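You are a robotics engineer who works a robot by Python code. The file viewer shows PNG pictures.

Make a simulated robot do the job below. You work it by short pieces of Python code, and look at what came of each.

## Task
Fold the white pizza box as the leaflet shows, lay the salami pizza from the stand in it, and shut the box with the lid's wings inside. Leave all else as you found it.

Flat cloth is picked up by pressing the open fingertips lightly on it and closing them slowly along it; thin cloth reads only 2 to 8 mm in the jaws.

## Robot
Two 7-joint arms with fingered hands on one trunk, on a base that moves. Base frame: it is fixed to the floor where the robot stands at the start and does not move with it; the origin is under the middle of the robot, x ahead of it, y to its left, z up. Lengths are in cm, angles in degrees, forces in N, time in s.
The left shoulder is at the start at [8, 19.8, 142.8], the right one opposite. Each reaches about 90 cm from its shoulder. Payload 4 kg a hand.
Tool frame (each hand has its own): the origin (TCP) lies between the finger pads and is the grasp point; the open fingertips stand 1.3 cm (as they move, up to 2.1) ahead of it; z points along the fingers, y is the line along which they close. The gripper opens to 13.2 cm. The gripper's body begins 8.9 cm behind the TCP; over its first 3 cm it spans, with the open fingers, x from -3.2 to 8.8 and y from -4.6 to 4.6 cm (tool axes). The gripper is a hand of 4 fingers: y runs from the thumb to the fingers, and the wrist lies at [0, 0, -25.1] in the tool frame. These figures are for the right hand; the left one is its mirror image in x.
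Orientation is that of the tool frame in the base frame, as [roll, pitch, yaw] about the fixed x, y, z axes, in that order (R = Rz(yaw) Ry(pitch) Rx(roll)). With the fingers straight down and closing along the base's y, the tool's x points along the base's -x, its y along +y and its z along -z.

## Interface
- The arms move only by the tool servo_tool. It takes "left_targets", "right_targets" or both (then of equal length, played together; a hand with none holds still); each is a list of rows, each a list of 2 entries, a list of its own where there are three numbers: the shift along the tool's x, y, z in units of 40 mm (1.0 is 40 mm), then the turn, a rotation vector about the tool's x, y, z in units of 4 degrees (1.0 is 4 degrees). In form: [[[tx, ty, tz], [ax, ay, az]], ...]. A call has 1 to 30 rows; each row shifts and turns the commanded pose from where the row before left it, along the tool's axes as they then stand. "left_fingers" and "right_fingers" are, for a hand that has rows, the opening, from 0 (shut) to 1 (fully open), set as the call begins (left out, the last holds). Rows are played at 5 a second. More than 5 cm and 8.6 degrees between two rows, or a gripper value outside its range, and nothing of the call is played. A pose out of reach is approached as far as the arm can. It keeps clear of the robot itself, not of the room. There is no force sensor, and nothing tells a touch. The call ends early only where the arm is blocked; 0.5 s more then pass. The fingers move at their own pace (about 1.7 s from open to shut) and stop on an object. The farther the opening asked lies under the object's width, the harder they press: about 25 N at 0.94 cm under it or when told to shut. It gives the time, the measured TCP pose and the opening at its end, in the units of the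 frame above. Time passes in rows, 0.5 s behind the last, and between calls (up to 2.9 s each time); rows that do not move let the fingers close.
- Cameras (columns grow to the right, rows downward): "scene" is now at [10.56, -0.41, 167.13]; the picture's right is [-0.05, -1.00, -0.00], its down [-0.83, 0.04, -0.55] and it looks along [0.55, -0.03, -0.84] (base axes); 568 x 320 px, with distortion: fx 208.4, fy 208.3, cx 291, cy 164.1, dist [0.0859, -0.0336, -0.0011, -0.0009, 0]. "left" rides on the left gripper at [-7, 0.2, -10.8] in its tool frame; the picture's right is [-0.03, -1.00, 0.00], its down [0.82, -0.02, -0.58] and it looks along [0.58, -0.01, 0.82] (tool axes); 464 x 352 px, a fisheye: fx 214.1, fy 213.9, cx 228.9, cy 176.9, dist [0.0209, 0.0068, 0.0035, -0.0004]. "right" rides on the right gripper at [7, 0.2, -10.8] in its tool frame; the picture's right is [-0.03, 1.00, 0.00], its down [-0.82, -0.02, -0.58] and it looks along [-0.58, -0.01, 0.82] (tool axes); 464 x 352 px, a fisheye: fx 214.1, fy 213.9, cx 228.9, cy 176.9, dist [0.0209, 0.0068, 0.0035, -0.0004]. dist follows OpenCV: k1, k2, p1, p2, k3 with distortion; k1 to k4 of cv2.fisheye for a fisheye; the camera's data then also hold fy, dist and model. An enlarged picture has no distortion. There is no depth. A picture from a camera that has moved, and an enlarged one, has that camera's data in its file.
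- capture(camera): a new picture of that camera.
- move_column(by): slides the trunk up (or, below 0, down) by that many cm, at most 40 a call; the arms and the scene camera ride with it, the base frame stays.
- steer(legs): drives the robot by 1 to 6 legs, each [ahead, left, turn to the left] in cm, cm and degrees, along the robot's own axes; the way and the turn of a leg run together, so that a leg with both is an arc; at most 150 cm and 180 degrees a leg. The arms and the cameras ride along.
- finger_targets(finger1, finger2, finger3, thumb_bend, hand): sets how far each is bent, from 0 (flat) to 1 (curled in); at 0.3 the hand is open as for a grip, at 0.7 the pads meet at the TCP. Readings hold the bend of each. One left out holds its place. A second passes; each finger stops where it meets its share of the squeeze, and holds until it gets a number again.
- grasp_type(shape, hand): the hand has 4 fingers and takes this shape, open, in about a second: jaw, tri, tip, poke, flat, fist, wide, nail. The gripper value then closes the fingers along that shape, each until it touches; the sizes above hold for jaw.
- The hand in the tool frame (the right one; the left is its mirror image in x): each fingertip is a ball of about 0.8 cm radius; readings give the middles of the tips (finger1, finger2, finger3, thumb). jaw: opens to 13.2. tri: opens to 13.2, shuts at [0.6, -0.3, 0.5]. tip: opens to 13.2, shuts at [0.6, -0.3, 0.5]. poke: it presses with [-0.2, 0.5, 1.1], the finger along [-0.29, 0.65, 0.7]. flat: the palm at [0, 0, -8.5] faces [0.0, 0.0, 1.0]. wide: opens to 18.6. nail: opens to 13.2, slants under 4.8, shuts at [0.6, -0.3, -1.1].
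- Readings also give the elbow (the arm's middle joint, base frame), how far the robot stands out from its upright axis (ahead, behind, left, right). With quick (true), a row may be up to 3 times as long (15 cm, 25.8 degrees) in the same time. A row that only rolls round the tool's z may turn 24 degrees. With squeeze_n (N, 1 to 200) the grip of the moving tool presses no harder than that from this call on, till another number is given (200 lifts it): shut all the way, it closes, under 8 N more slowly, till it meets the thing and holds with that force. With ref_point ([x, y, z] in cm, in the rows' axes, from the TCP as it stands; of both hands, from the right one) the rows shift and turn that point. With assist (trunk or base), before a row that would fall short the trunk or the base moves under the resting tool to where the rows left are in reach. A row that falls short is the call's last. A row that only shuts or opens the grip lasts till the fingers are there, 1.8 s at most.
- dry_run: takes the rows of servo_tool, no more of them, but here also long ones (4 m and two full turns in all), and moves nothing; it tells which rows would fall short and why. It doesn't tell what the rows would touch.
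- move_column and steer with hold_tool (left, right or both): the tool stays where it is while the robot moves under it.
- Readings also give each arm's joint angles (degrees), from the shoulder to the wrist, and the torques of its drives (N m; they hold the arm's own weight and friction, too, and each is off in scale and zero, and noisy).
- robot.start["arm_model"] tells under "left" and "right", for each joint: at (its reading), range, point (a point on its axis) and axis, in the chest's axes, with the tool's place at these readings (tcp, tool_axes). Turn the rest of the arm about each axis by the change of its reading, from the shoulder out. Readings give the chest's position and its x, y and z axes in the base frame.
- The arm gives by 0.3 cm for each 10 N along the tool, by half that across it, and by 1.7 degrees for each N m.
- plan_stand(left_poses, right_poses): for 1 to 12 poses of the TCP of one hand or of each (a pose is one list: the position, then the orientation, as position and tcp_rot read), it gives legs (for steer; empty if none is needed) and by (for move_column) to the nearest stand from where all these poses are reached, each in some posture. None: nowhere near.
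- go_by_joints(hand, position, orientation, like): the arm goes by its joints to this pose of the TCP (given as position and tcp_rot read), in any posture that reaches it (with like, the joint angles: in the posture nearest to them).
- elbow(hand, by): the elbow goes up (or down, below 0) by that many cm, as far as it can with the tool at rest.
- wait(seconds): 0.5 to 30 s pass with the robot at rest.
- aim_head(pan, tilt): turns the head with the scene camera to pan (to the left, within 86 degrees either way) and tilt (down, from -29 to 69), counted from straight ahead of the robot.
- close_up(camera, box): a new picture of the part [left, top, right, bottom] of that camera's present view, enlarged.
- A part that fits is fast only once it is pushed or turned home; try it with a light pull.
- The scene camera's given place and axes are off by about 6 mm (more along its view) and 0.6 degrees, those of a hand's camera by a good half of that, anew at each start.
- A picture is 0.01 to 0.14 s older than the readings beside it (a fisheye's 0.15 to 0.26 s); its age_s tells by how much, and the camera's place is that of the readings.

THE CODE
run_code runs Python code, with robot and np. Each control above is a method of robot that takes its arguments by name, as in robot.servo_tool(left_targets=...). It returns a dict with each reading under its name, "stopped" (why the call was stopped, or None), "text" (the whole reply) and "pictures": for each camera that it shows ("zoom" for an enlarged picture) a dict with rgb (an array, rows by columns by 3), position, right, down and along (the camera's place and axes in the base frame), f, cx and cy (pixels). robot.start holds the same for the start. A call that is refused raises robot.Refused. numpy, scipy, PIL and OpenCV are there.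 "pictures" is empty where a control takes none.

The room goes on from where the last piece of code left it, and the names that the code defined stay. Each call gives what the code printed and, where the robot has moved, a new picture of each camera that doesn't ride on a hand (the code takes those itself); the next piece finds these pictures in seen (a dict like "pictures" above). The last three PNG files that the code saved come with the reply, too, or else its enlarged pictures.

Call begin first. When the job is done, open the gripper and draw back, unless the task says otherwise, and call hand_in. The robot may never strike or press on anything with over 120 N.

Request:
begin()

```text
The code runs in /workdir/runs/start0.
clock: 0.0
left_position: [38.49, 4.29, 103.16]
left_tcp_rot: [-179.9, -0.1, 180.0]
left_gripper_width: 13.17
left_shape: jaw
left_bend: [0.3, 0.3, 0.3, 0.3]
left_fingertips: [[-1.8, 7.4, 0.53], [1.77, 7.41, 0.53], [1.85, -7.36, 0.5], [-1.79, -7.41, 0.58]]
left_joint angles: [-26.9, -30.5, 71.6, 75.2, 111.4, 157.8, -131.7]
left_joint torques: [0.07, 6.85, 12.22, 6.99, -0.02, -0.04, -0.04]
left_elbow: [12.89, 17.44, 117.77]
right_position: [38.64, -24.83, 103.11]
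right_tcp_rot: [180.0, 0.0, 180.0]
right_gripper_width: 13.18
right_shape: jaw
right_bend: [0.3, 0.3, 0.3, 0.3]
right_fingertips: [[1.8, 7.42, 0.5], [-1.8, 7.57, 0.47], [-1.83, -7.41, 0.51], [1.78, -7.38, 0.48]]
right_joint angles: [9.4, -37.4, 71.3, 83.5, 108.2, 161.3, 8.8]
right_joint torques: [0.95, 6.47, 12.79, 8.23, -0.11, -0.01, -0.13]
right_elbow: [10.23, -20.1, 117.3]
trunk travel left (down, up): [-83.7, 0.3]
robot x, y, heading: [0.13, -0.14, 0.1]
stands out: [48.1, 27.5, 31.2, 33.1]
chest position: [0.08, -0.1, 142.83]
chest axes: [[1.0, 0.0, -0.0012], [0.0, 1.0, 0.0004], [0.0012, -0.0004, 1.0]]
head pan, tilt: [-2.7, 56.6]
at 0 s; pictures: scene
```

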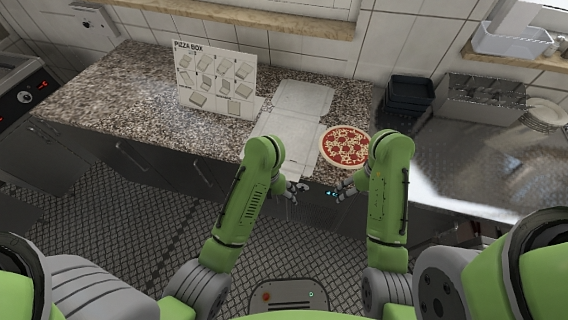

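```python
from PIL import Image
import json
print(robot.start.keys())
print(robot.start['arm_model'])
p=robot.start['pictures']['scene']
print({k:v for k,v in p.items() if k!='rgb'})
r=robot.close_up(camera='scene',box=[165,32,265,125])
z=r['pictures']['zoom'];print(z['rgb'].shape,{k:v for k,v in z.items() if k!='rgb'})
Image.fromarray(z['rgb']).save('a.png')
r=robot.close_up(camera='scene',box=[230,70,390,200])
z=r['pictures']['zoom'];print(z['rgb'].shape)
Image.fromarray(z['rgb']).save('b.png')
print(r['text'])
```

```text
dict_keys(['stopped', 'text', 'clock', 'left_position', 'left_tcp_rot', 'left_gripper_width', 'left_shape', 'left_bend', 'left_fingertips', 'left_joint angles', 'left_joint torques', 'left_elbow', 'right_position', 'right_tcp_rot', 'right_gripper_width', 'right_shape', 'right_bend', 'right_fingertips', 'right_joint angles', 'right_joint torques', 'right_elbow', 'trunk travel left (down, up)', 'robot x, y, heading', 'stands out', 'chest position', 'chest axes', 'head pan, tilt', 'pictures', 'arm_model'])
{'left': {'at': [-26.88, -30.46, 71.63, 75.22, 111.43, 157.78, -131.69], 'range': [[-107.0, 107.0], [-66.0, 124.0], [-26.0, 95.0], [2.0, 147.0], [-164.0, 164.0], [-164.0, 164.0], [-172.0, 172.0]], 'point': [[7.81, 19.81, 10.02], [7.83, 19.81, 0.02], [0.25, 23.65, -14.47], [12.54, 17.42, -24.72], [21.77, 12.74, -23.6], [38.34, 4.35, -14.35], [38.35, 4.34, -21.35]], 'axis': [[-0.0012, 0.0004, 1.0], [-0.4521, -0.892, -0.0002], [-0.4521, -0.892, -0.0002], [-0.4521, -0.892, -0.0002], [-0.7984, 0.4048, -0.4457], [-0.5768, 0.647, 0.4987], [-0.0018, 0.0007, 1.0]], 'slides': [False, False, False, False, False, False, False], 'tcp': [38.38, 4.33, -39.48], 'tool_axes': [[-1.0, 0.0, -0.0018], [0.0, 1.0, -0.0007], [0.0018, -0.0007, -1.0]]}, 'right': {'at': [9.43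, -37.37, 71.31, 83.52, 108.21, 161.33, 8.79], 'range': [[-107.0, 107.0], [-66.0, 124.0], [-26.0, 95.0], [2.0, 147.0], [-164.0, 164.0], [-164.0, 164.0], [-172.0, 172.0]], 'point': [[7.81, -19.69, 10.04], [7.83, -19.7, 0.03], [-2.21, -18.03, -13.33], [10.0, -20.06, -25.23], [20.18, -21.75, -23.92], [38.33, -24.77, -14.33], [38.35, -24.77, -21.33]], 'axis': [[0.0012, -0.0004, -1.0], [-0.1639, -0.9865, 0.0002], [-0.1639, -0.9865, 0.0002], [-0.1639, -0.9865, 0.0002], [0.8748, -0.1452, 0.4622], [0.8569, 0.132, -0.4983], [0.0023, -0.0003, -1.0]], 'slides': [False, False, False, False, False, False, False], 'tcp': [38.39, -24.77, -39.46], 'tool_axes': [[-1.0, 0.0002, -0.0023], [0.0002, 1.0, -0.0003], [0.0023, -0.0003, -1.0]]}}
{'position': array([ 10.56,  -0.41, 167.13]), 'right': array([-4.710e-02, -9.989e-01, -3.000e-04]), 'down': array([-0.8347,  0.0395, -0.5493]), 'along': array([ 0.5487, -0.0256, -0.8356]), 'f': 208.4, 'cx': 291.0, 'cy': 164.1, 'fy': 208.3, 'dist': array([ 0.0859, -0.0336, -0.0011, -0.0009,  0.    ]), 'model': 'radial', 'age_s': 0.038}
(319, 568, 3) {'position': array([ 10.56,  -0.41, 167.13]), 'right': array([-4.710e-02, -9.989e-01, -3.000e-04]), 'down': array([-0.8347,  0.0395, -0.5493]), 'along': array([ 0.5487, -0.0256, -0.8356]), 'f': 736.6, 'cx': 544.7, 'cy': 453.1, 'age_s': 0.038}
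(319, 568, 3)
2.49 times; it has an f, cx and cy of its own
at 0 s; pictures: a.png, b.png
```

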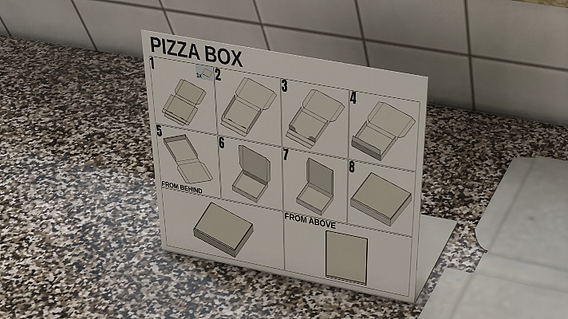

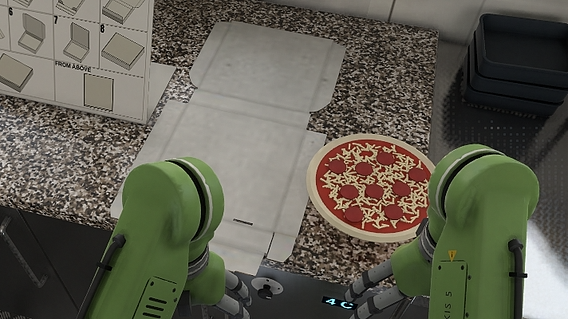

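```python
def zoom(cam,box,name=None,scale=1):
    r=robot.close_up(camera=cam,box=[int(b) for b in box])
    z=r['pictures']['zoom']
    im=Image.fromarray(z['rgb'])
    if scale!=1: im=im.resize((int(im.width*scale),int(im.height*scale)),Image.LANCZOS)
    if name: im.save(name)
    return z
zoom('scene',[172,44,218,70],'a.png',2)
zoom('scene',[210,54,258,82],'b.png',2)
zoom('scene',[172,66,218,92],'c.png',2)
```

```text
at 0 s; pictures: a.png, b.png, c.png
```

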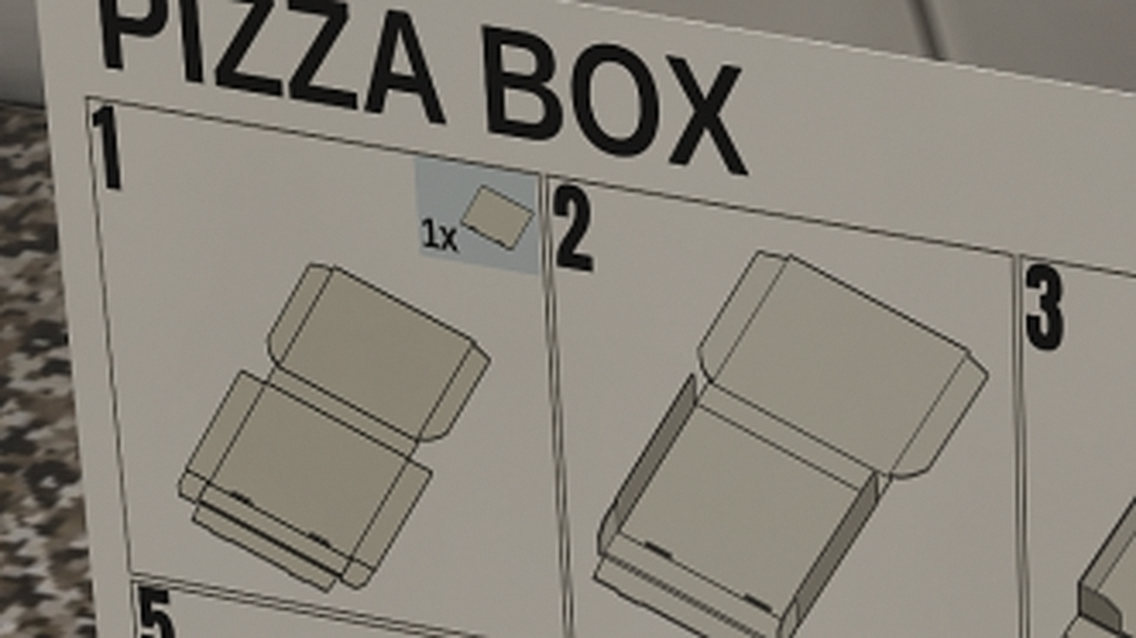

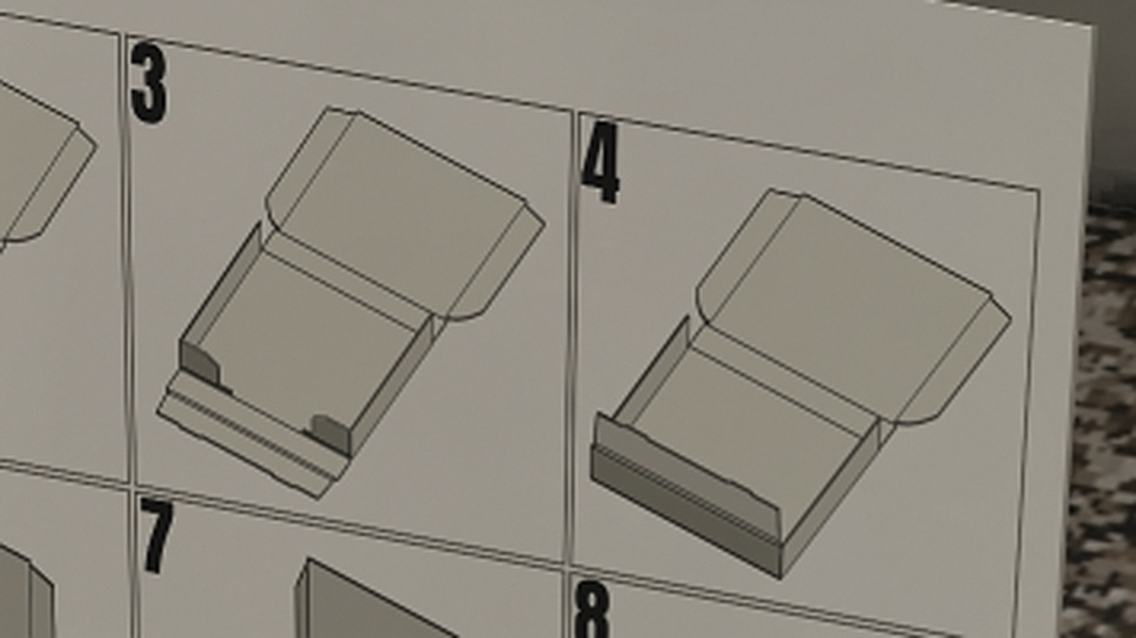

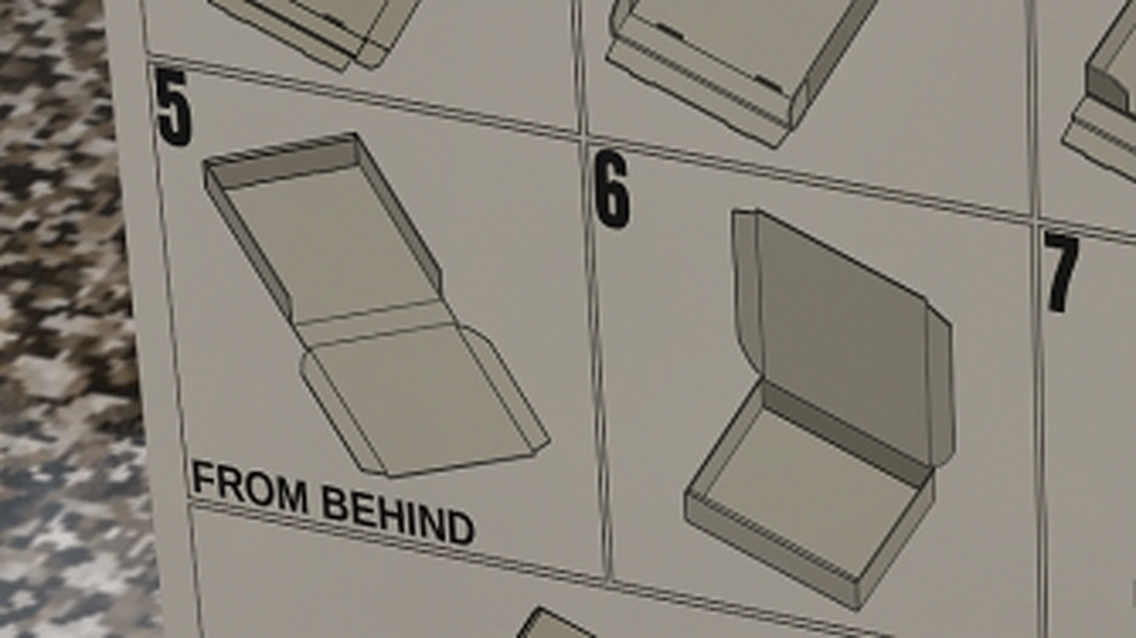

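```python
zoom('scene',[210,74,258,101],'a.png',2)
zoom('scene',[175,88,223,115],'b.png',2)
zoom('scene',[210,94,258,121],'c.png',2)
```

```text
at 0 s; pictures: a.png, b.png, c.png
```

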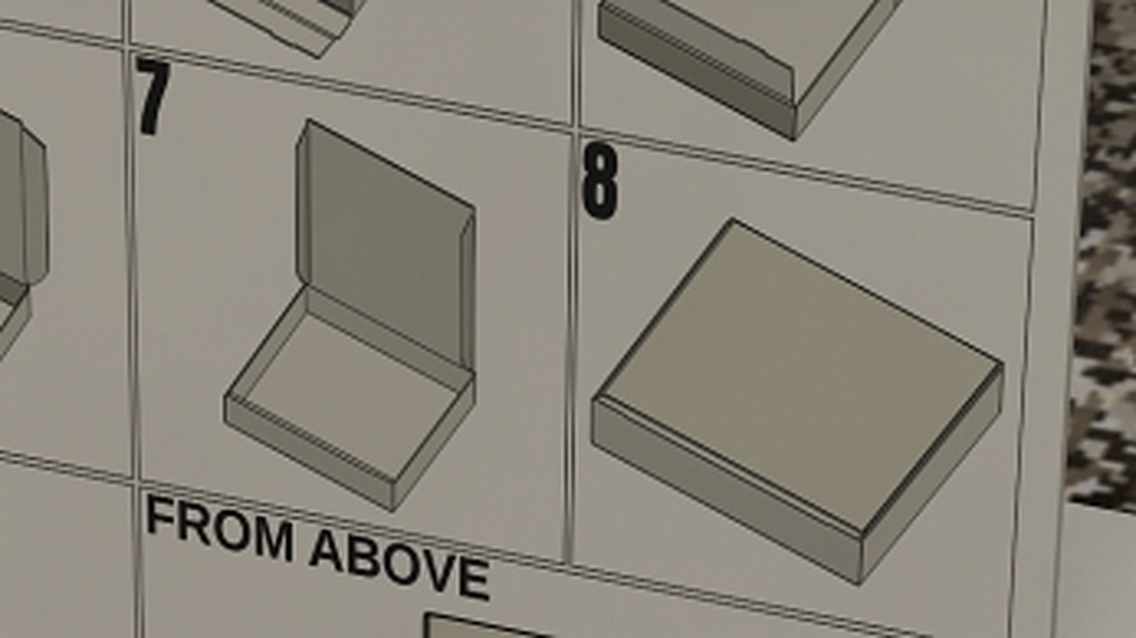

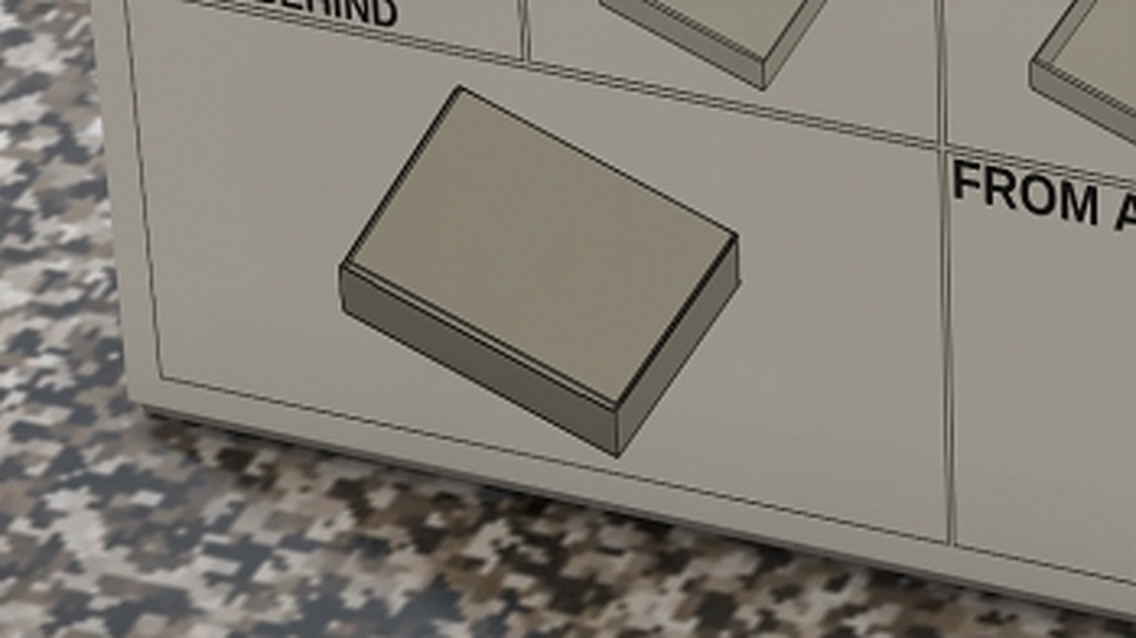

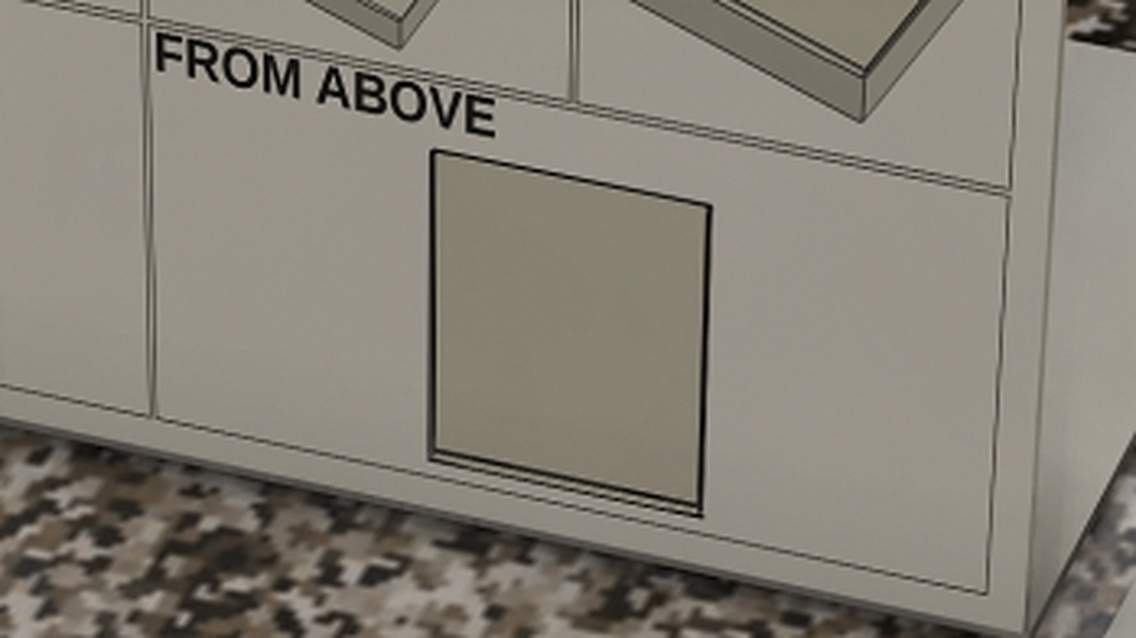

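```python
import cv2
from scipy.spatial.transform import Rotation as Rot
np.set_printoptions(precision=2,suppress=True,linewidth=160)
S={'last':robot.start}
def upd(r):
    if 'left_position' in r: S['last']=r
    return r
def Rm(rpy): return Rot.from_euler('xyz',rpy,degrees=True).as_matrix()
def rpy(R): return Rot.from_matrix(R).as_euler('xyz',degrees=True)
def pose(h):
    r=S['last']; return np.array(r[h+'_position'],float),Rm(r[h+'_tcp_rot'])
def cap(cam,name=None,scale=2):
    r=robot.capture(camera=cam); upd(r)
    z=r['pictures'][cam]
    if name:
        im=Image.fromarray(z['rgb']); im.resize((int(im.width*scale),int(im.height*scale)),Image.LANCZOS).save(name)
    return z
def ray(z,u,v):
    pts=np.array([[[u,v]]],float)
    K=np.array([[z['f'],0,z['cx']],[0,z.get('fy',z['f']),z['cy']],[0,0,1]],float)
    if 'dist' in z and z.get('model')=='radial':
        x,y=cv2.undistortPoints(pts,K,np.array(z['dist'],float))[0,0]
    elif 'dist' in z:
        x,y=cv2.fisheye.undistortPoints(pts,K,np.array(z['dist'],float)[:4])[0,0]
    else: x,y=(u-z['cx'])/z['f'],(v-z['cy'])/z['f']
    d=x*np.array(z['right'])+y*np.array(z['down'])+np.array(z['along'])
    return np.array(z['position'],float),d/np.linalg.norm(d)
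def onz(z,u,v,h):
    o,d=ray(z,u,v); return o+d*(h-o[2])/d[2]
def proj(z,P):
    P=np.atleast_2d(np.array(P,float))-np.array(z['position'])
    C=np.stack([P@np.array(z['right']),P@np.array(z['down']),P@np.array(z['along'])],1)
    K=np.array([[z['f'],0,z['cx']],[0,z.get('fy',z['f']),z['cy']],[0,0,1]],float)
    if 'dist' in z and z.get('model')=='radial':
        return cv2.projectPoints(C[:,None,:],np.zeros(3),np.zeros(3),K,np.array(z['dist'],float))[0][:,0]
    elif 'dist' in z:
        rr=np.hypot(C[:,0],C[:,1])+1e-9; th=np.arctan2(rr,C[:,2]); k=z['dist']
        td=th*(1+k[0]*th**2+k[1]*th**4+k[2]*th**6+k[3]*th**8)
        return np.stack([K[0,0]*td*C[:,0]/rr+K[0,2],K[1,1]*td*C[:,1]/rr+K[1,2]],1)
    return np.stack([z['f']*C[:,0]/C[:,2]+z['cx'],z['f']*C[:,1]/C[:,2]+z['cy']],1)
def tri(rays):
    A=np.zeros((3,3));b=np.zeros(3)
    for o,d in rays:
        M=np.eye(3)-np.outer(d,d);A+=M;b+=M@o
    P=np.linalg.solve(A,b)
    return P,[float(np.linalg.norm(np.cross(P-o,d))) for o,d in rays]
zl=cap('left','a.png');zr=cap('right','b.png')
print({k:v for k,v in zr.items() if k!='rgb'})
print(S['last'].keys())
```

```text
{'position': array([ 31.64, -24.53, 113.92]), 'right': array([0.02, 1.  , 0.  ]), 'down': array([ 0.82, -0.02,  0.58]), 'along': array([ 0.58, -0.01, -0.82]), 'f': 214.1, 'cx': 228.9, 'cy': 176.9, 'fy': 213.9, 'dist': array([ 0.02,  0.01,  0.  , -0.  ]), 'model': 'fisheye', 'age_s': 0.227}
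dict_keys(['stopped', 'text', 'clock', 'left_position', 'left_tcp_rot', 'left_gripper_width', 'left_shape', 'left_bend', 'left_fingertips', 'left_joint angles', 'left_joint torques', 'left_elbow', 'right_position', 'right_tcp_rot', 'right_gripper_width', 'right_shape', 'right_bend', 'right_fingertips', 'right_joint angles', 'right_joint torques', 'right_elbow', 'trunk travel left (down, up)', 'robot x, y, heading', 'stands out', 'chest position', 'chest axes', 'head pan, tilt', 'pictures', 'arm_model'])
at 0 s; pictures: a.png, b.png
```

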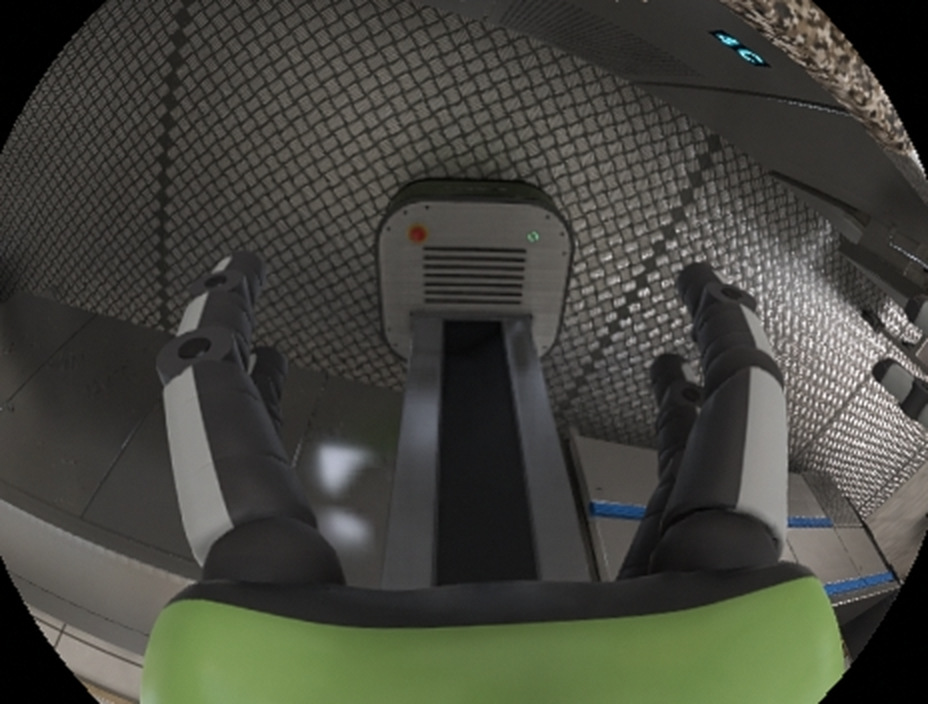

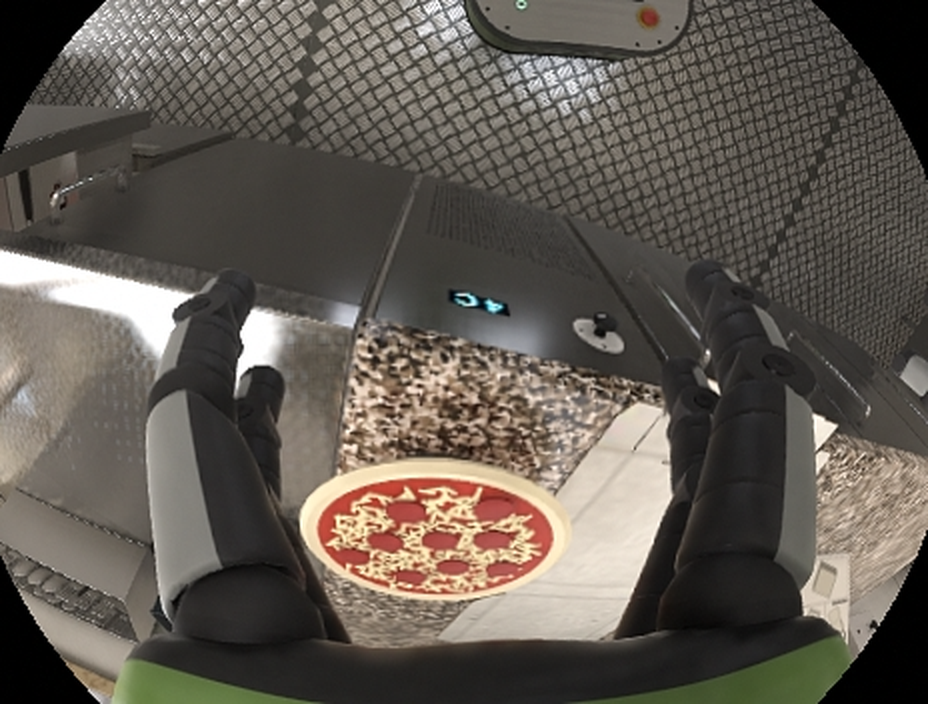

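```python
from scipy.spatial.transform import Slerp
CMD={h:pose(h) for h in('left','right')}
def sync(h=None):
    for k in ([h] if h else ['left','right']): CMD[k]=pose(k)
def rows_from(p0,R0,path):
    rows=[];p,R=p0,R0
    for q,Q in path:
        t=R.T@(np.array(q)-p)/4.0
        a=Rot.from_matrix(R.T@Q).as_rotvec(degrees=True)/4.0
        rows.append([[float(x) for x in t],[float(x) for x in a]])
        p,R=np.array(q,float),Q
    return rows
def interp(a,b,n):
    (p0,R0),(p1,R1)=a,b
    rv=Rot.from_matrix(R0.T@R1).as_rotvec()
    return [(p0+(np.array(p1)-p0)*(i/n),R0@Rot.from_rotvec(rv*i/n).as_matrix()) for i in range(1,n+1)]
def nsteps(a,b,v,w):
    d=np.linalg.norm(np.array(b[0])-a[0]); an=np.degrees(Rot.from_matrix(a[1].T@b[1]).magnitude())
    return max(1,int(np.ceil(max(d/v,an/w)-1e-6)))
def play(L=None,Rr=None,lf=None,rf=None,verbose=True,**kw):
    # L,Rr: lists of (pos,R) one per row
    n=len(L) if L else len(Rr); r=None
    for i in range(0,n,30):
        a=dict(kw)
        if L:
            a['left_targets']=rows_from(*CMD['left'],L[i:i+30])
            if lf is not None and i==0: a['left_fingers']=lf
        if Rr:
            a['right_targets']=rows_from(*CMD['right'],Rr[i:i+30])
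            if rf is not None and i==0: a['right_fingers']=rf
        r=upd(robot.servo_tool(**a))
        if L: CMD['left']=(np.array(L[i:i+30][-1][0],float),L[i:i+30][-1][1])
        if Rr: CMD['right']=(np.array(Rr[i:i+30][-1][0],float),Rr[i:i+30][-1][1])
        if r['stopped']:
            print('STOPPED',r['stopped']); 
            if L: sync('left')
            if Rr: sync('right')
            break
    if verbose:
        for h,P in(('left',L),('right',Rr)):
            if P:
                p,R=pose(h); e=np.degrees(Rot.from_matrix(R@P[-1][1].T).as_rotvec())
                print(h,'at',p,'rpy',rpy(R),'err',p-P[-1][0],e,'w',r[h+'_gripper_width'],'t',r['clock'])
    return r
def move(l=None,r=None,v=3.5,w=7.5,lf=None,rf=None,n=None,**kw):
    def fix(h,t):
        p,R=t
        return (np.array(CMD[h][0] if p is None else p,float),CMD[h][1] if R is None else R)
    if l is not None:l=fix('left',l)
    if r is not None:r=fix('right',r)
    if n is None: n=max([nsteps(CMD[h],t,v,w) for h,t in(('left',l),('right',r)) if t is not None])
    return play(interp(CMD['left'],l,n) if l is not None else None,interp(CMD['right'],r,n) if r is not None else None,lf,rf,**kw)
DOWN=Rm([180,0,180])
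r=move(l=([32,36,112],DOWN),r=([30,-42,112],DOWN))
print(r['text'])
```

```text
left at [ 37.92   7.62 104.11] rpy [-179.8    0.  -180. ] err [  5.92 -28.38  -7.89] [-0.2 -0.   0. ] w 13.17 t 0.7
right at [ 38.18 -25.81 103.66] rpy [179.9   0.  180. ] err [ 8.18 16.19 -8.34] [ 0.1 -0.   0. ] w 13.18 t 0.7
clock: 0.7
left_position: [37.92, 7.62, 104.11]
left_tcp_rot: [-179.8, 0.0, -180.0]
left_gripper_width: 13.17
left_shape: jaw
left_bend: [0.3, 0.3, 0.3, 0.3]
left_fingertips: [[-1.8, 7.4, 0.53], [1.77, 7.41, 0.53], [1.85, -7.36, 0.5], [-1.79, -7.41, 0.58]]
left_joint angles: [-22.1, -37.7, 77.1, 76.2, 113.9, 155.2, -134.1]
left_joint torques: [-0.17, 6.04, 12.42, 6.98, -0.06, 0.04, -0.07]
left_elbow: [10.97, 18.41, 119.35]
right_position: [38.18, -25.81, 103.66]
right_tcp_rot: [179.9, 0.0, 180.0]
right_gripper_width: 13.18
right_shape: jaw
right_bend: [0.3, 0.3, 0.3, 0.3]
right_fingertips: [[1.8, 7.42, 0.5], [-1.8, 7.57, 0.47], [-1.83, -7.41, 0.51], [1.78, -7.38, 0.48]]
right_joint angles: [11.3, -38.2, 71.5, 84.0, 108.7, 160.9, 7.3]
right_joint torques: [0.59, 7.02, 13.47, 7.21, -0.2, 0.03, -0.18]
right_elbow: [9.82, -20.0, 118.25]
right hand out of reach, approached as far as the arm can: row 1 (row 1: the arm would meet the robot's body; short by 0.9 cm and 0.0 degrees)
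left joints allow a turn about the tool's z of: [50.0, -310.0]
right joints allow a turn about the tool's z of: [160.0, 0.0]
trunk travel left (down, up): [-83.7, 0.3]
robot x, y, heading: [0.13, -0.14, 0.1]
stands out: [47.4, 27.5, 31.0, 34.0]
chest position: [0.06, 0.01, 143.33]
chest axes: [[1.0, -0.0001, 0.0], [0.0001, 1.0, -0.0004], [0.0, 0.0004, 1.0]]
head pan, tilt: [-2.7, 56.6]
at 1 s; pictures: scene
```

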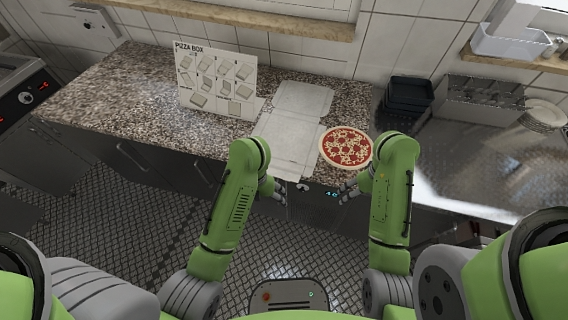

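```python
def short(r):
    return [l for l in r['text'].split('\n') if 'out of reach' in l or 'short' in l or 'blocked' in l]
def play(L=None,Rr=None,lf=None,rf=None,verbose=True,**kw):
    n=len(L) if L else len(Rr); r=None; S['ok']=True
    for i in range(0,n,30):
        a=dict(kw)
        if L:
            a['left_targets']=rows_from(*CMD['left'],L[i:i+30])
            if lf is not None and i==0: a['left_fingers']=lf
        if Rr:
            a['right_targets']=rows_from(*CMD['right'],Rr[i:i+30])
            if rf is not None and i==0: a['right_fingers']=rf
        r=upd(robot.servo_tool(**a))
        if L: CMD['left']=(np.array(L[i:i+30][-1][0],float),L[i:i+30][-1][1])
        if Rr: CMD['right']=(np.array(Rr[i:i+30][-1][0],float),Rr[i:i+30][-1][1])
        if r['stopped'] or short(r):
            print('STOPPED',r['stopped'],short(r)); S['ok']=False
            if L: sync('left')
            if Rr: sync('right')
            break
    if verbose:
        for h,P in(('left',L),('right',Rr)):
            if P:
                p,R=pose(h); e=np.degrees(Rot.from_matrix(R@P[-1][1].T).as_rotvec())
                print(h,'at',p,'rpy',rpy(R),'err',p-P[-1][0],e,'w',r[h+'_gripper_width'],'t',r['clock'])
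    return r
def dry(l=None,r=None):
    a={}
    if l: a['left_targets']=rows_from(*CMD['left'],l)
    if r: a['right_targets']=rows_from(*CMD['right'],r)
    return robot.dry_run(**a)['text']
sync()
print(dry(l=[([40,38,106],DOWN)],r=[([40,-45,106],DOWN)]))
r=move(l=([40,38,106],DOWN),r=([40,-45,106],DOWN))
z=zoom('scene',[230,70,390,200],'a.png',2)
```

```text
left hand would fall short: row 1 (row 1: the arm would meet the robot's body; short by 14.4 cm and 0.0 degrees; another posture of the arm reaches the last pose; with assist the robot looks for a place from which the rows are in reach)
left fingertips at the last pose, as now bent (base frame): [[41.8, 45.2, 105.6], [38.2, 45.2, 105.6], [38.2, 30.4, 105.6], [41.8, 30.4, 105.6]]
right fingertips at the last pose, as now bent (base frame): [[38.0, -37.6, 105.6], [41.6, -37.6, 105.6], [41.6, -52.4, 105.6], [38.0, -52.4, 105.6]]
STOPPED None ["left hand out of reach, approached as far as the arm can: row 5 (row 5: the arm would meet the robot's body; short by 1.0 cm and 0.0 degrees)"]
left at [ 39.    23.38 105.2 ] rpy [180.   -0.1 180. ] err [ -1.   -14.62  -0.8 ] [ 0.   0.1 -0. ] w 13.17 t 2.8
right at [ 38.85 -36.47 105.06] rpy [180.   -0.1 180. ] err [-1.15  8.53 -0.94] [ 0.   0.1 -0. ] w 13.18 t 2.8
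at 3 s; pictures: scene, a.png
```

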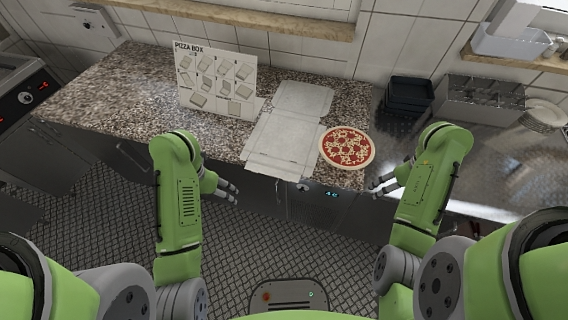

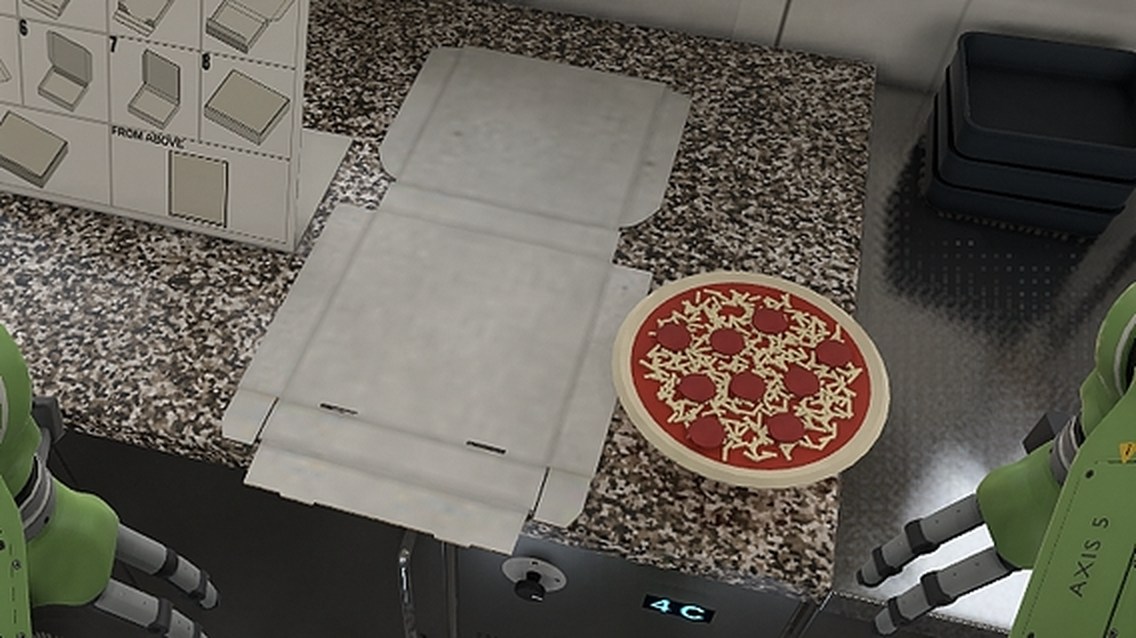

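```python
A1=zoom('scene',[236,130,326,186],'a.png',2)
A2=zoom('scene',[255,74,345,130],'b.png',2)
B1=cap('right','c.png',2)
```

```text
at 3 s; pictures: a.png, b.png, c.png
```

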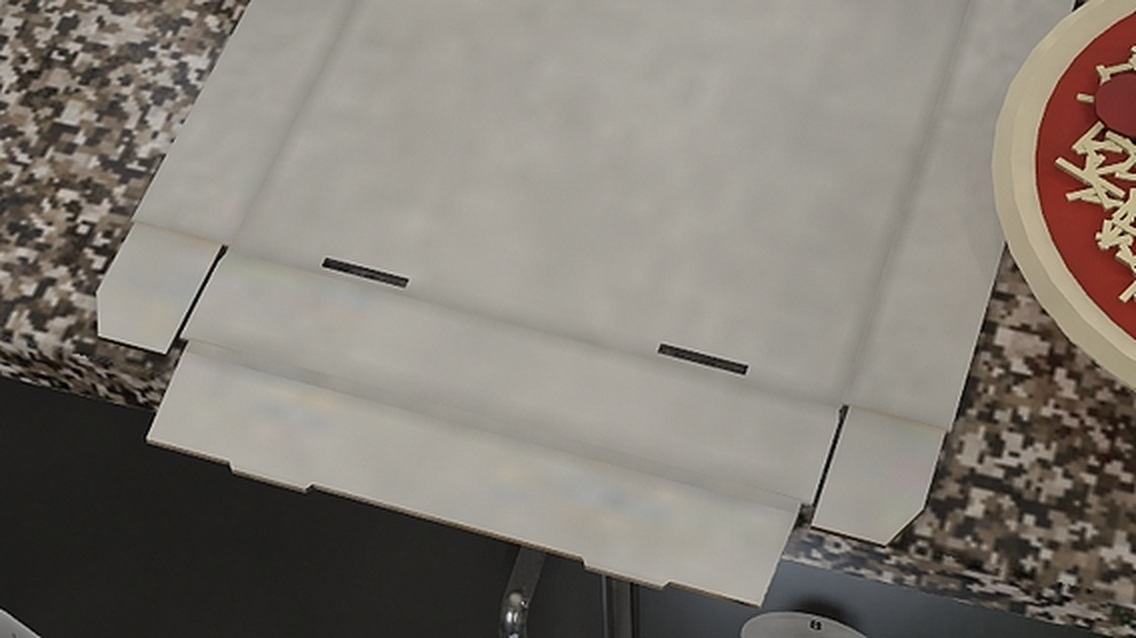

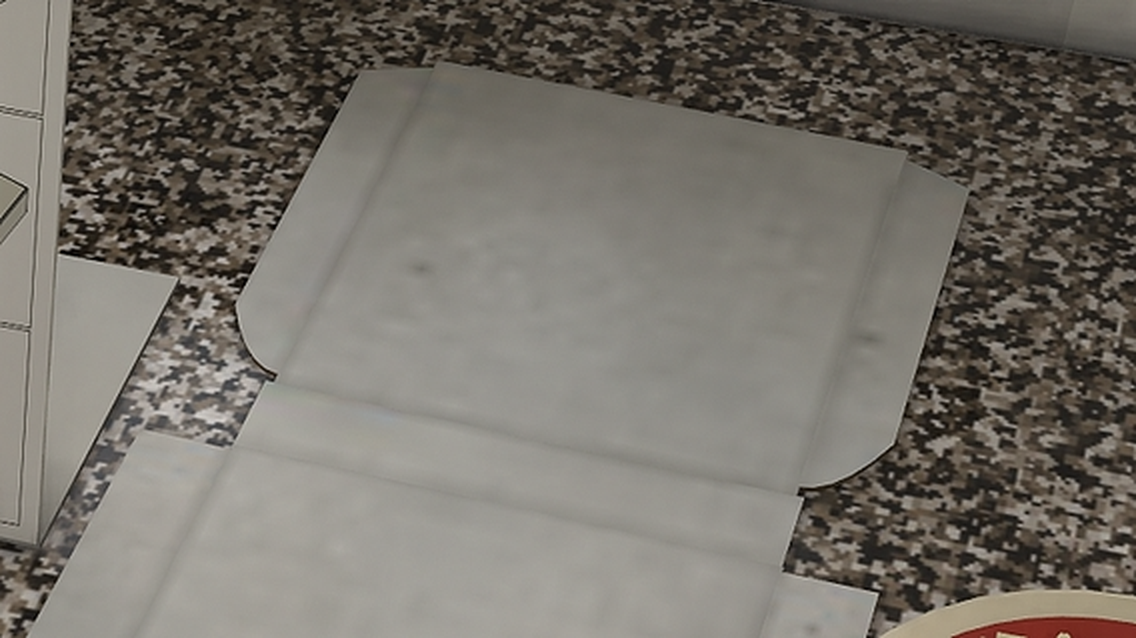

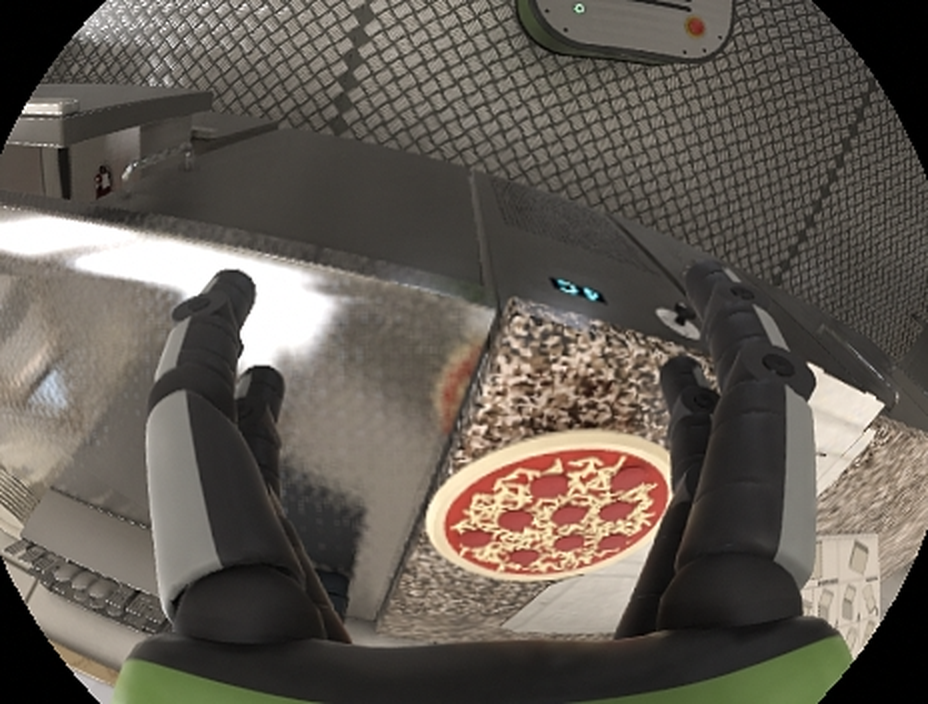

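```python
def T2(*obs):
    return tri([ray(z,u/s,v/s) for z,u,v,s in obs])
print('flap L corner',T2((A1,147,441,2),(B1,884,404,2)))
print('flap L corner zr',T2((A1,147,441,2),(zr,837,426,2)))
print('flap R corner zr',T2((A1,762,604,2),(zr,686,403,2)))
print('ear R corner zr',T2((A1,886,545,2),(zr,635,404,2)))
print('ear R corner2 zr',T2((A1,923,511,2),(zr,615,417,2)))
print('salami mid',T2((z,746,386,2),(zr,440,540,2),(B1,569,516,2)))
print('salami',T2((z,785,427,2),(zr,406,510,2),(B1,551,484,2)))
print('counter corner',T2((z,830,592,2),(zr,368,322,2),(B1,512,303,2)))
print('wing R corner',T2((A2,968,187,2),(B1,501,627,2)))
AM=robot.start['arm_model']
def fk(h,q,chest=None,full=False):
    m=AM[h]; R=np.eye(3); t=np.zeros(3); pts=[];axs=[]
    for i in range(7):
        ax=np.array(m['axis'][i]);ax=ax/np.linalg.norm(ax);pt=np.array(m['point'][i])
        pts.append(R@pt+t);axs.append(R@ax)
        Ri=Rot.from_rotvec(ax*np.radians(q[i]-m['at'][i])).as_matrix()
        t=t+R@(pt-Ri@pt);R=R@Ri
    p=R@np.array(m['tcp'])+t; Q=R@np.array(m['tool_axes']).T
    if chest is None: chest=(np.array(S['last']['chest position']),np.array(S['last']['chest axes']).T)
    c,C=chest
    if full: return C@p+c,C@Q,np.array(pts)@C.T+c,np.array(axs)@C.T
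    return C@p+c,C@Q
for h in('left','right'):
    p,Q,pts,axs=fk(h,S['last'][h+'_joint angles'],full=True);print(p,rpy(Q),pose(h)[0],S['last'][h+'_joint angles']);print(pts)
```

```text
flap L corner (array([60.65, 18.15, 88.74]), [0.20584816228991437, 0.20584816228992162])
flap L corner zr (array([60.48, 18.07, 89.13]), [0.1386200657448112, 0.13862006574479366])
flap R corner zr (array([53.16, -5.78, 89.59]), [1.0022705851358293, 1.00227058513583])
ear R corner zr (array([ 54.83, -10.29,  88.86]), [0.019007237832037074, 0.01900723783203767])
ear R corner2 zr (array([ 56.2 , -11.83,  88.91]), [0.004072943703142788, 0.004072943703140955])
salami mid (array([ 65.44, -26.97,  94.43]), [0.06499856146103183, 0.06966506390583692, 0.07675115365042565])
salami (array([ 60.75, -29.41,  94.32]), [0.12232258637768692, 0.05148141888664951, 0.16450857568694152])
counter corner (array([ 48.45, -32.41,  86.04]), [0.6810747845566879, 0.58025461625188, 0.28172379430402156])
wing R corner (array([111.56, -30.5 ,  89.26]), [0.048203859751783276, 0.048203859751766144])
[ 38.92  23.53 105.22] [-179.98    0.02  179.91] [ 39.    23.38 105.2 ] [6.8, -47.0, 89.1, 71.0, 119.1, 148.9, -157.8]
[[  8.    19.85 153.21]
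 [  8.01  19.85 143.2 ]
 [ -4.19  18.39 131.75]
 [  9.64  20.04 121.71]
 [ 19.96  21.27 122.22]
 [ 38.91  23.54 130.35]
 [ 38.91  23.53 123.35]]
[ 38.89 -36.34 104.99] [179.98   0.04 179.98] [ 38.85 -36.47 105.06] [28.4, -33.7, 83.0, 64.7, 117.3, 151.1, -1.1]
[[  8.   -19.65 153.21]
 [  8.01 -19.66 143.2 ]
 [ -0.19 -15.23 129.23]
 [ 13.07 -22.4  121.01]
 [ 22.2  -27.34 121.69]
 [ 38.87 -36.36 130.12]
 [ 38.88 -36.35 123.12]]
at 3 s; pictures: none, as the robot has not moved
```

```python
H=88.95
pts1=dict(FLc=(228,247),FRc=(843,406),earL_o=(133,220),earL_t1=(97,293),earL_t2=(98,336),earL_t3=(165,353),earR_o=(947,431),earR_t1=(923,511),earR_t2=(886,545),earR_t3=(812,527),
 ridgeL1=(182,339),ridgeR1=(813,504),ridgeR2=(800,510),flapL=(147,441),flapR=(762,604),tabL1=(231,469),tabL2=(306,490),tabR1=(585,566),tabR2=(663,586),slotL1=(325,258),slotL2=(405,287),slotR1=(661,344),slotR2=(745,375))
pts2=dict(BLc=(233,447),BRc=(783,571),wallL_b=(146,431),wallR_b=(879,594),lidL0=(270,381),lidR0=(803,497),lidL1=(436,62),lidR1=(907,152),wingL1=(359,71),wingR1=(968,187),wingL0=(237,303),wingR0=(895,443),leaf1=(178,280),leaf2=(40,545))
W={k:onz(A1,u/2,v/2,H) for k,(u,v) in pts1.items()};W.update({k:onz(A2,u/2,v/2,H) for k,(u,v) in pts2.items()})
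o=(W['FLc']+W['FRc'])/2; ey=W['FLc']-W['FRc'];ey/=np.linalg.norm(ey);ex=np.cross(ey,[0,0,1])
print(o,np.degrees(np.arctan2(ex[1],ex[0])))
for k,P in W.items(): print(k,P,np.array([(P-o)@ex,(P-o)@ey]))
for k,(u,v,h) in dict(edge1=(65,420,88.7),edge2=(530,522,88.7),corner=(830,577,88.7),back=(876,64,88.7),back2=(480,0,88.7),pz=(750,380,94.3),pzl=(612,360,94),pzr=(889,400,94),pzf=(765,488,94),pzb=(738,270,94)).items():
    P=onz(z,u/2,v/2,h);print(k,P,np.array([(P-o)@ex,(P-o)@ey]))
```

```text
[65.58  3.15 88.95] -19.997926370498217
FLc [70.06 15.47 88.95] [-0.   13.11]
FRc [61.1  -9.17 88.95] [  0.   -13.11]
earL_o [71.65 19.48 88.95] [ 0.12 17.43]
earL_t1 [67.98 20.65 88.95] [-3.73 17.27]
earL_t2 [65.84 20.43 88.95] [-5.66 16.32]
earL_t3 [64.89 17.68 88.95] [-5.62 13.42]
earR_o [ 59.74 -13.13  88.95] [  0.08 -17.29]
earR_t1 [ 56.18 -11.82  88.95] [ -3.71 -17.28]
earR_t2 [ 54.76 -10.27  88.95] [ -5.58 -16.31]
earR_t3 [55.68 -7.52 88.95] [ -5.65 -13.42]
ridgeL1 [65.54 17.05 88.95] [-4.79 13.04]
ridgeR1 [56.69 -7.64 88.95] [ -4.66 -13.18]
ridgeR2 [56.45 -7.12 88.95] [ -5.07 -12.78]
flapL [60.75 18.08 88.95] [-9.64 12.38]
flapR [52.46 -5.4  88.95] [ -9.4  -12.52]
tabL1 [59.32 14.74 88.95] [-9.85  8.75]
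tabL2 [58.23 11.8  88.95] [-9.86  5.62]
tabR1 [54.39  1.16 88.95] [-9.83 -5.7 ]
tabR2 [53.4  -1.74 88.95] [-9.77 -8.76]
slotL1 [69.31 11.46 88.95] [0.66 9.08]
slotL2 [67.69  8.15 88.95] [0.27 5.42]
slotR1 [64.39 -2.14 88.95] [ 0.69 -5.37]
slotR2 [62.74 -5.4  88.95] [ 0.26 -9.01]
BLc [95.    6.34 88.95] [26.56 13.06]
BRc [ 86.   -18.1   88.95] [ 26.46 -12.99]
wallL_b [96.25 10.38 88.95] [26.35 17.28]
wallR_b [ 84.42 -22.17  88.95] [ 26.37 -17.35]
lidL0 [99.35  4.62 88.95] [31.23 12.93]
lidR0 [ 90.54 -19.56  88.95] [ 31.22 -12.8 ]
lidL1 [123.39  -4.2   88.95] [56.84 12.86]
lidR1 [114.81 -27.91  88.95] [ 56.88 -12.35]
wingL1 [122.82  -0.13  88.95] [54.91 16.5 ]
wingR1 [111.91 -30.57  88.95] [ 55.07 -15.85]
wingL0 [104.92   6.2   88.95] [35.93 16.32]
wingR0 [ 93.82 -24.24  88.95] [ 35.9  -16.08]
leaf1 [106.73   9.08  88.95] [36.64 19.65]
leaf2 [89.16 14.94 88.95] [18.13 19.14]
edge1 [68.69 35.35 88.7 ] [-8.09 31.33]
edge2 [55.69 -7.25 88.7 ] [ -5.74 -13.16]
corner [ 49.13 -32.27  88.7 ] [ -3.34 -38.91]
back [117.7  -54.15  88.7 ] [ 68.57 -36.02]
back2 [133.11  -6.67  88.7 ] [66.82 13.87]
pz [ 66.11 -27.47  94.3 ] [ 10.97 -28.59]
pzl [ 69.2  -15.51  94.  ] [  9.78 -16.29]
pzr [ 63.55 -39.42  94.  ] [ 12.65 -40.7 ]
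pzf [ 55.   -26.65  94.  ] [  0.25 -31.62]
pzb [ 79.68 -28.99  94.  ] [ 24.25 -25.38]
at 3 s; pictures: none, as the robot has not moved
```

```python
ims=[]
def grid(ims,name,cols=2,scale=1):
    ims=[i if isinstance(i,np.ndarray) else i['rgb'] for i in ims]
    h=max(i.shape[0] for i in ims);w=max(i.shape[1] for i in ims)
    rows=(len(ims)+cols-1)//cols
    G=np.zeros((rows*h,cols*w,3),np.uint8)
    for k,i in enumerate(ims): G[k//cols*h:k//cols*h+i.shape[0],k%cols*w:k%cols*w+i.shape[1]]=i
    im=Image.fromarray(G)
    if scale!=1: im=im.resize((int(im.width*scale),int(im.height*scale)),Image.LANCZOS)
    im.save(name)
ims2=[]
for sh in ['poke','flat','fist','nail','tip','jaw']:
    r=upd(robot.grasp_type(shape=sh,hand='left'))
    print(sh,r['left_fingertips'],r['left_bend'],r['left_gripper_width'])
    ims.append(zoom('scene',[175,160,265,215])); ims2.append(cap('left'))
grid(ims,'a.png');grid(ims2,'b.png',3)
```

```text
poke [[-1.92, 0.78, -3.07], [1.73, 0.82, -2.98], [1.76, -0.98, -3.0], [-0.17, 0.41, 0.61]] [0.82, 0.8, 0.8, 0.31] 0.0
flat [[-1.73, 2.03, 1.45], [1.82, 0.87, 1.29], [1.78, -0.93, 1.46], [-0.79, 2.39, 0.07]] [0.58, 0.65, 0.65, 0.3] 0.0
fist [[-1.81, -2.12, -0.77], [1.82, 0.01, 0.58], [1.78, -0.71, 0.85], [-0.92, 1.12, -0.63]] [0.84, 0.72, 0.69, 0.91] 0.0
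nail [[-1.75, 4.86, 1.22], [1.84, 5.6, 1.05], [1.8, -6.02, 0.98], [-1.58, -6.33, 0.88]] [0.44, 0.4, 0.38, 0.31] 12.95
tip [[-1.81, 7.42, 0.51], [1.79, 7.44, 0.51], [1.76, -7.37, 0.56], [-1.89, -7.4, 0.6]] [0.3, 0.3, 0.3, 0.3] 13.17
jaw [[-1.81, 7.42, 0.51], [1.79, 7.44, 0.51], [1.76, -7.37, 0.56], [-1.89, -7.4, 0.6]] [0.3, 0.3, 0.3, 0.3] 13.17
at 9 s; pictures: scene, a.png, b.png
```

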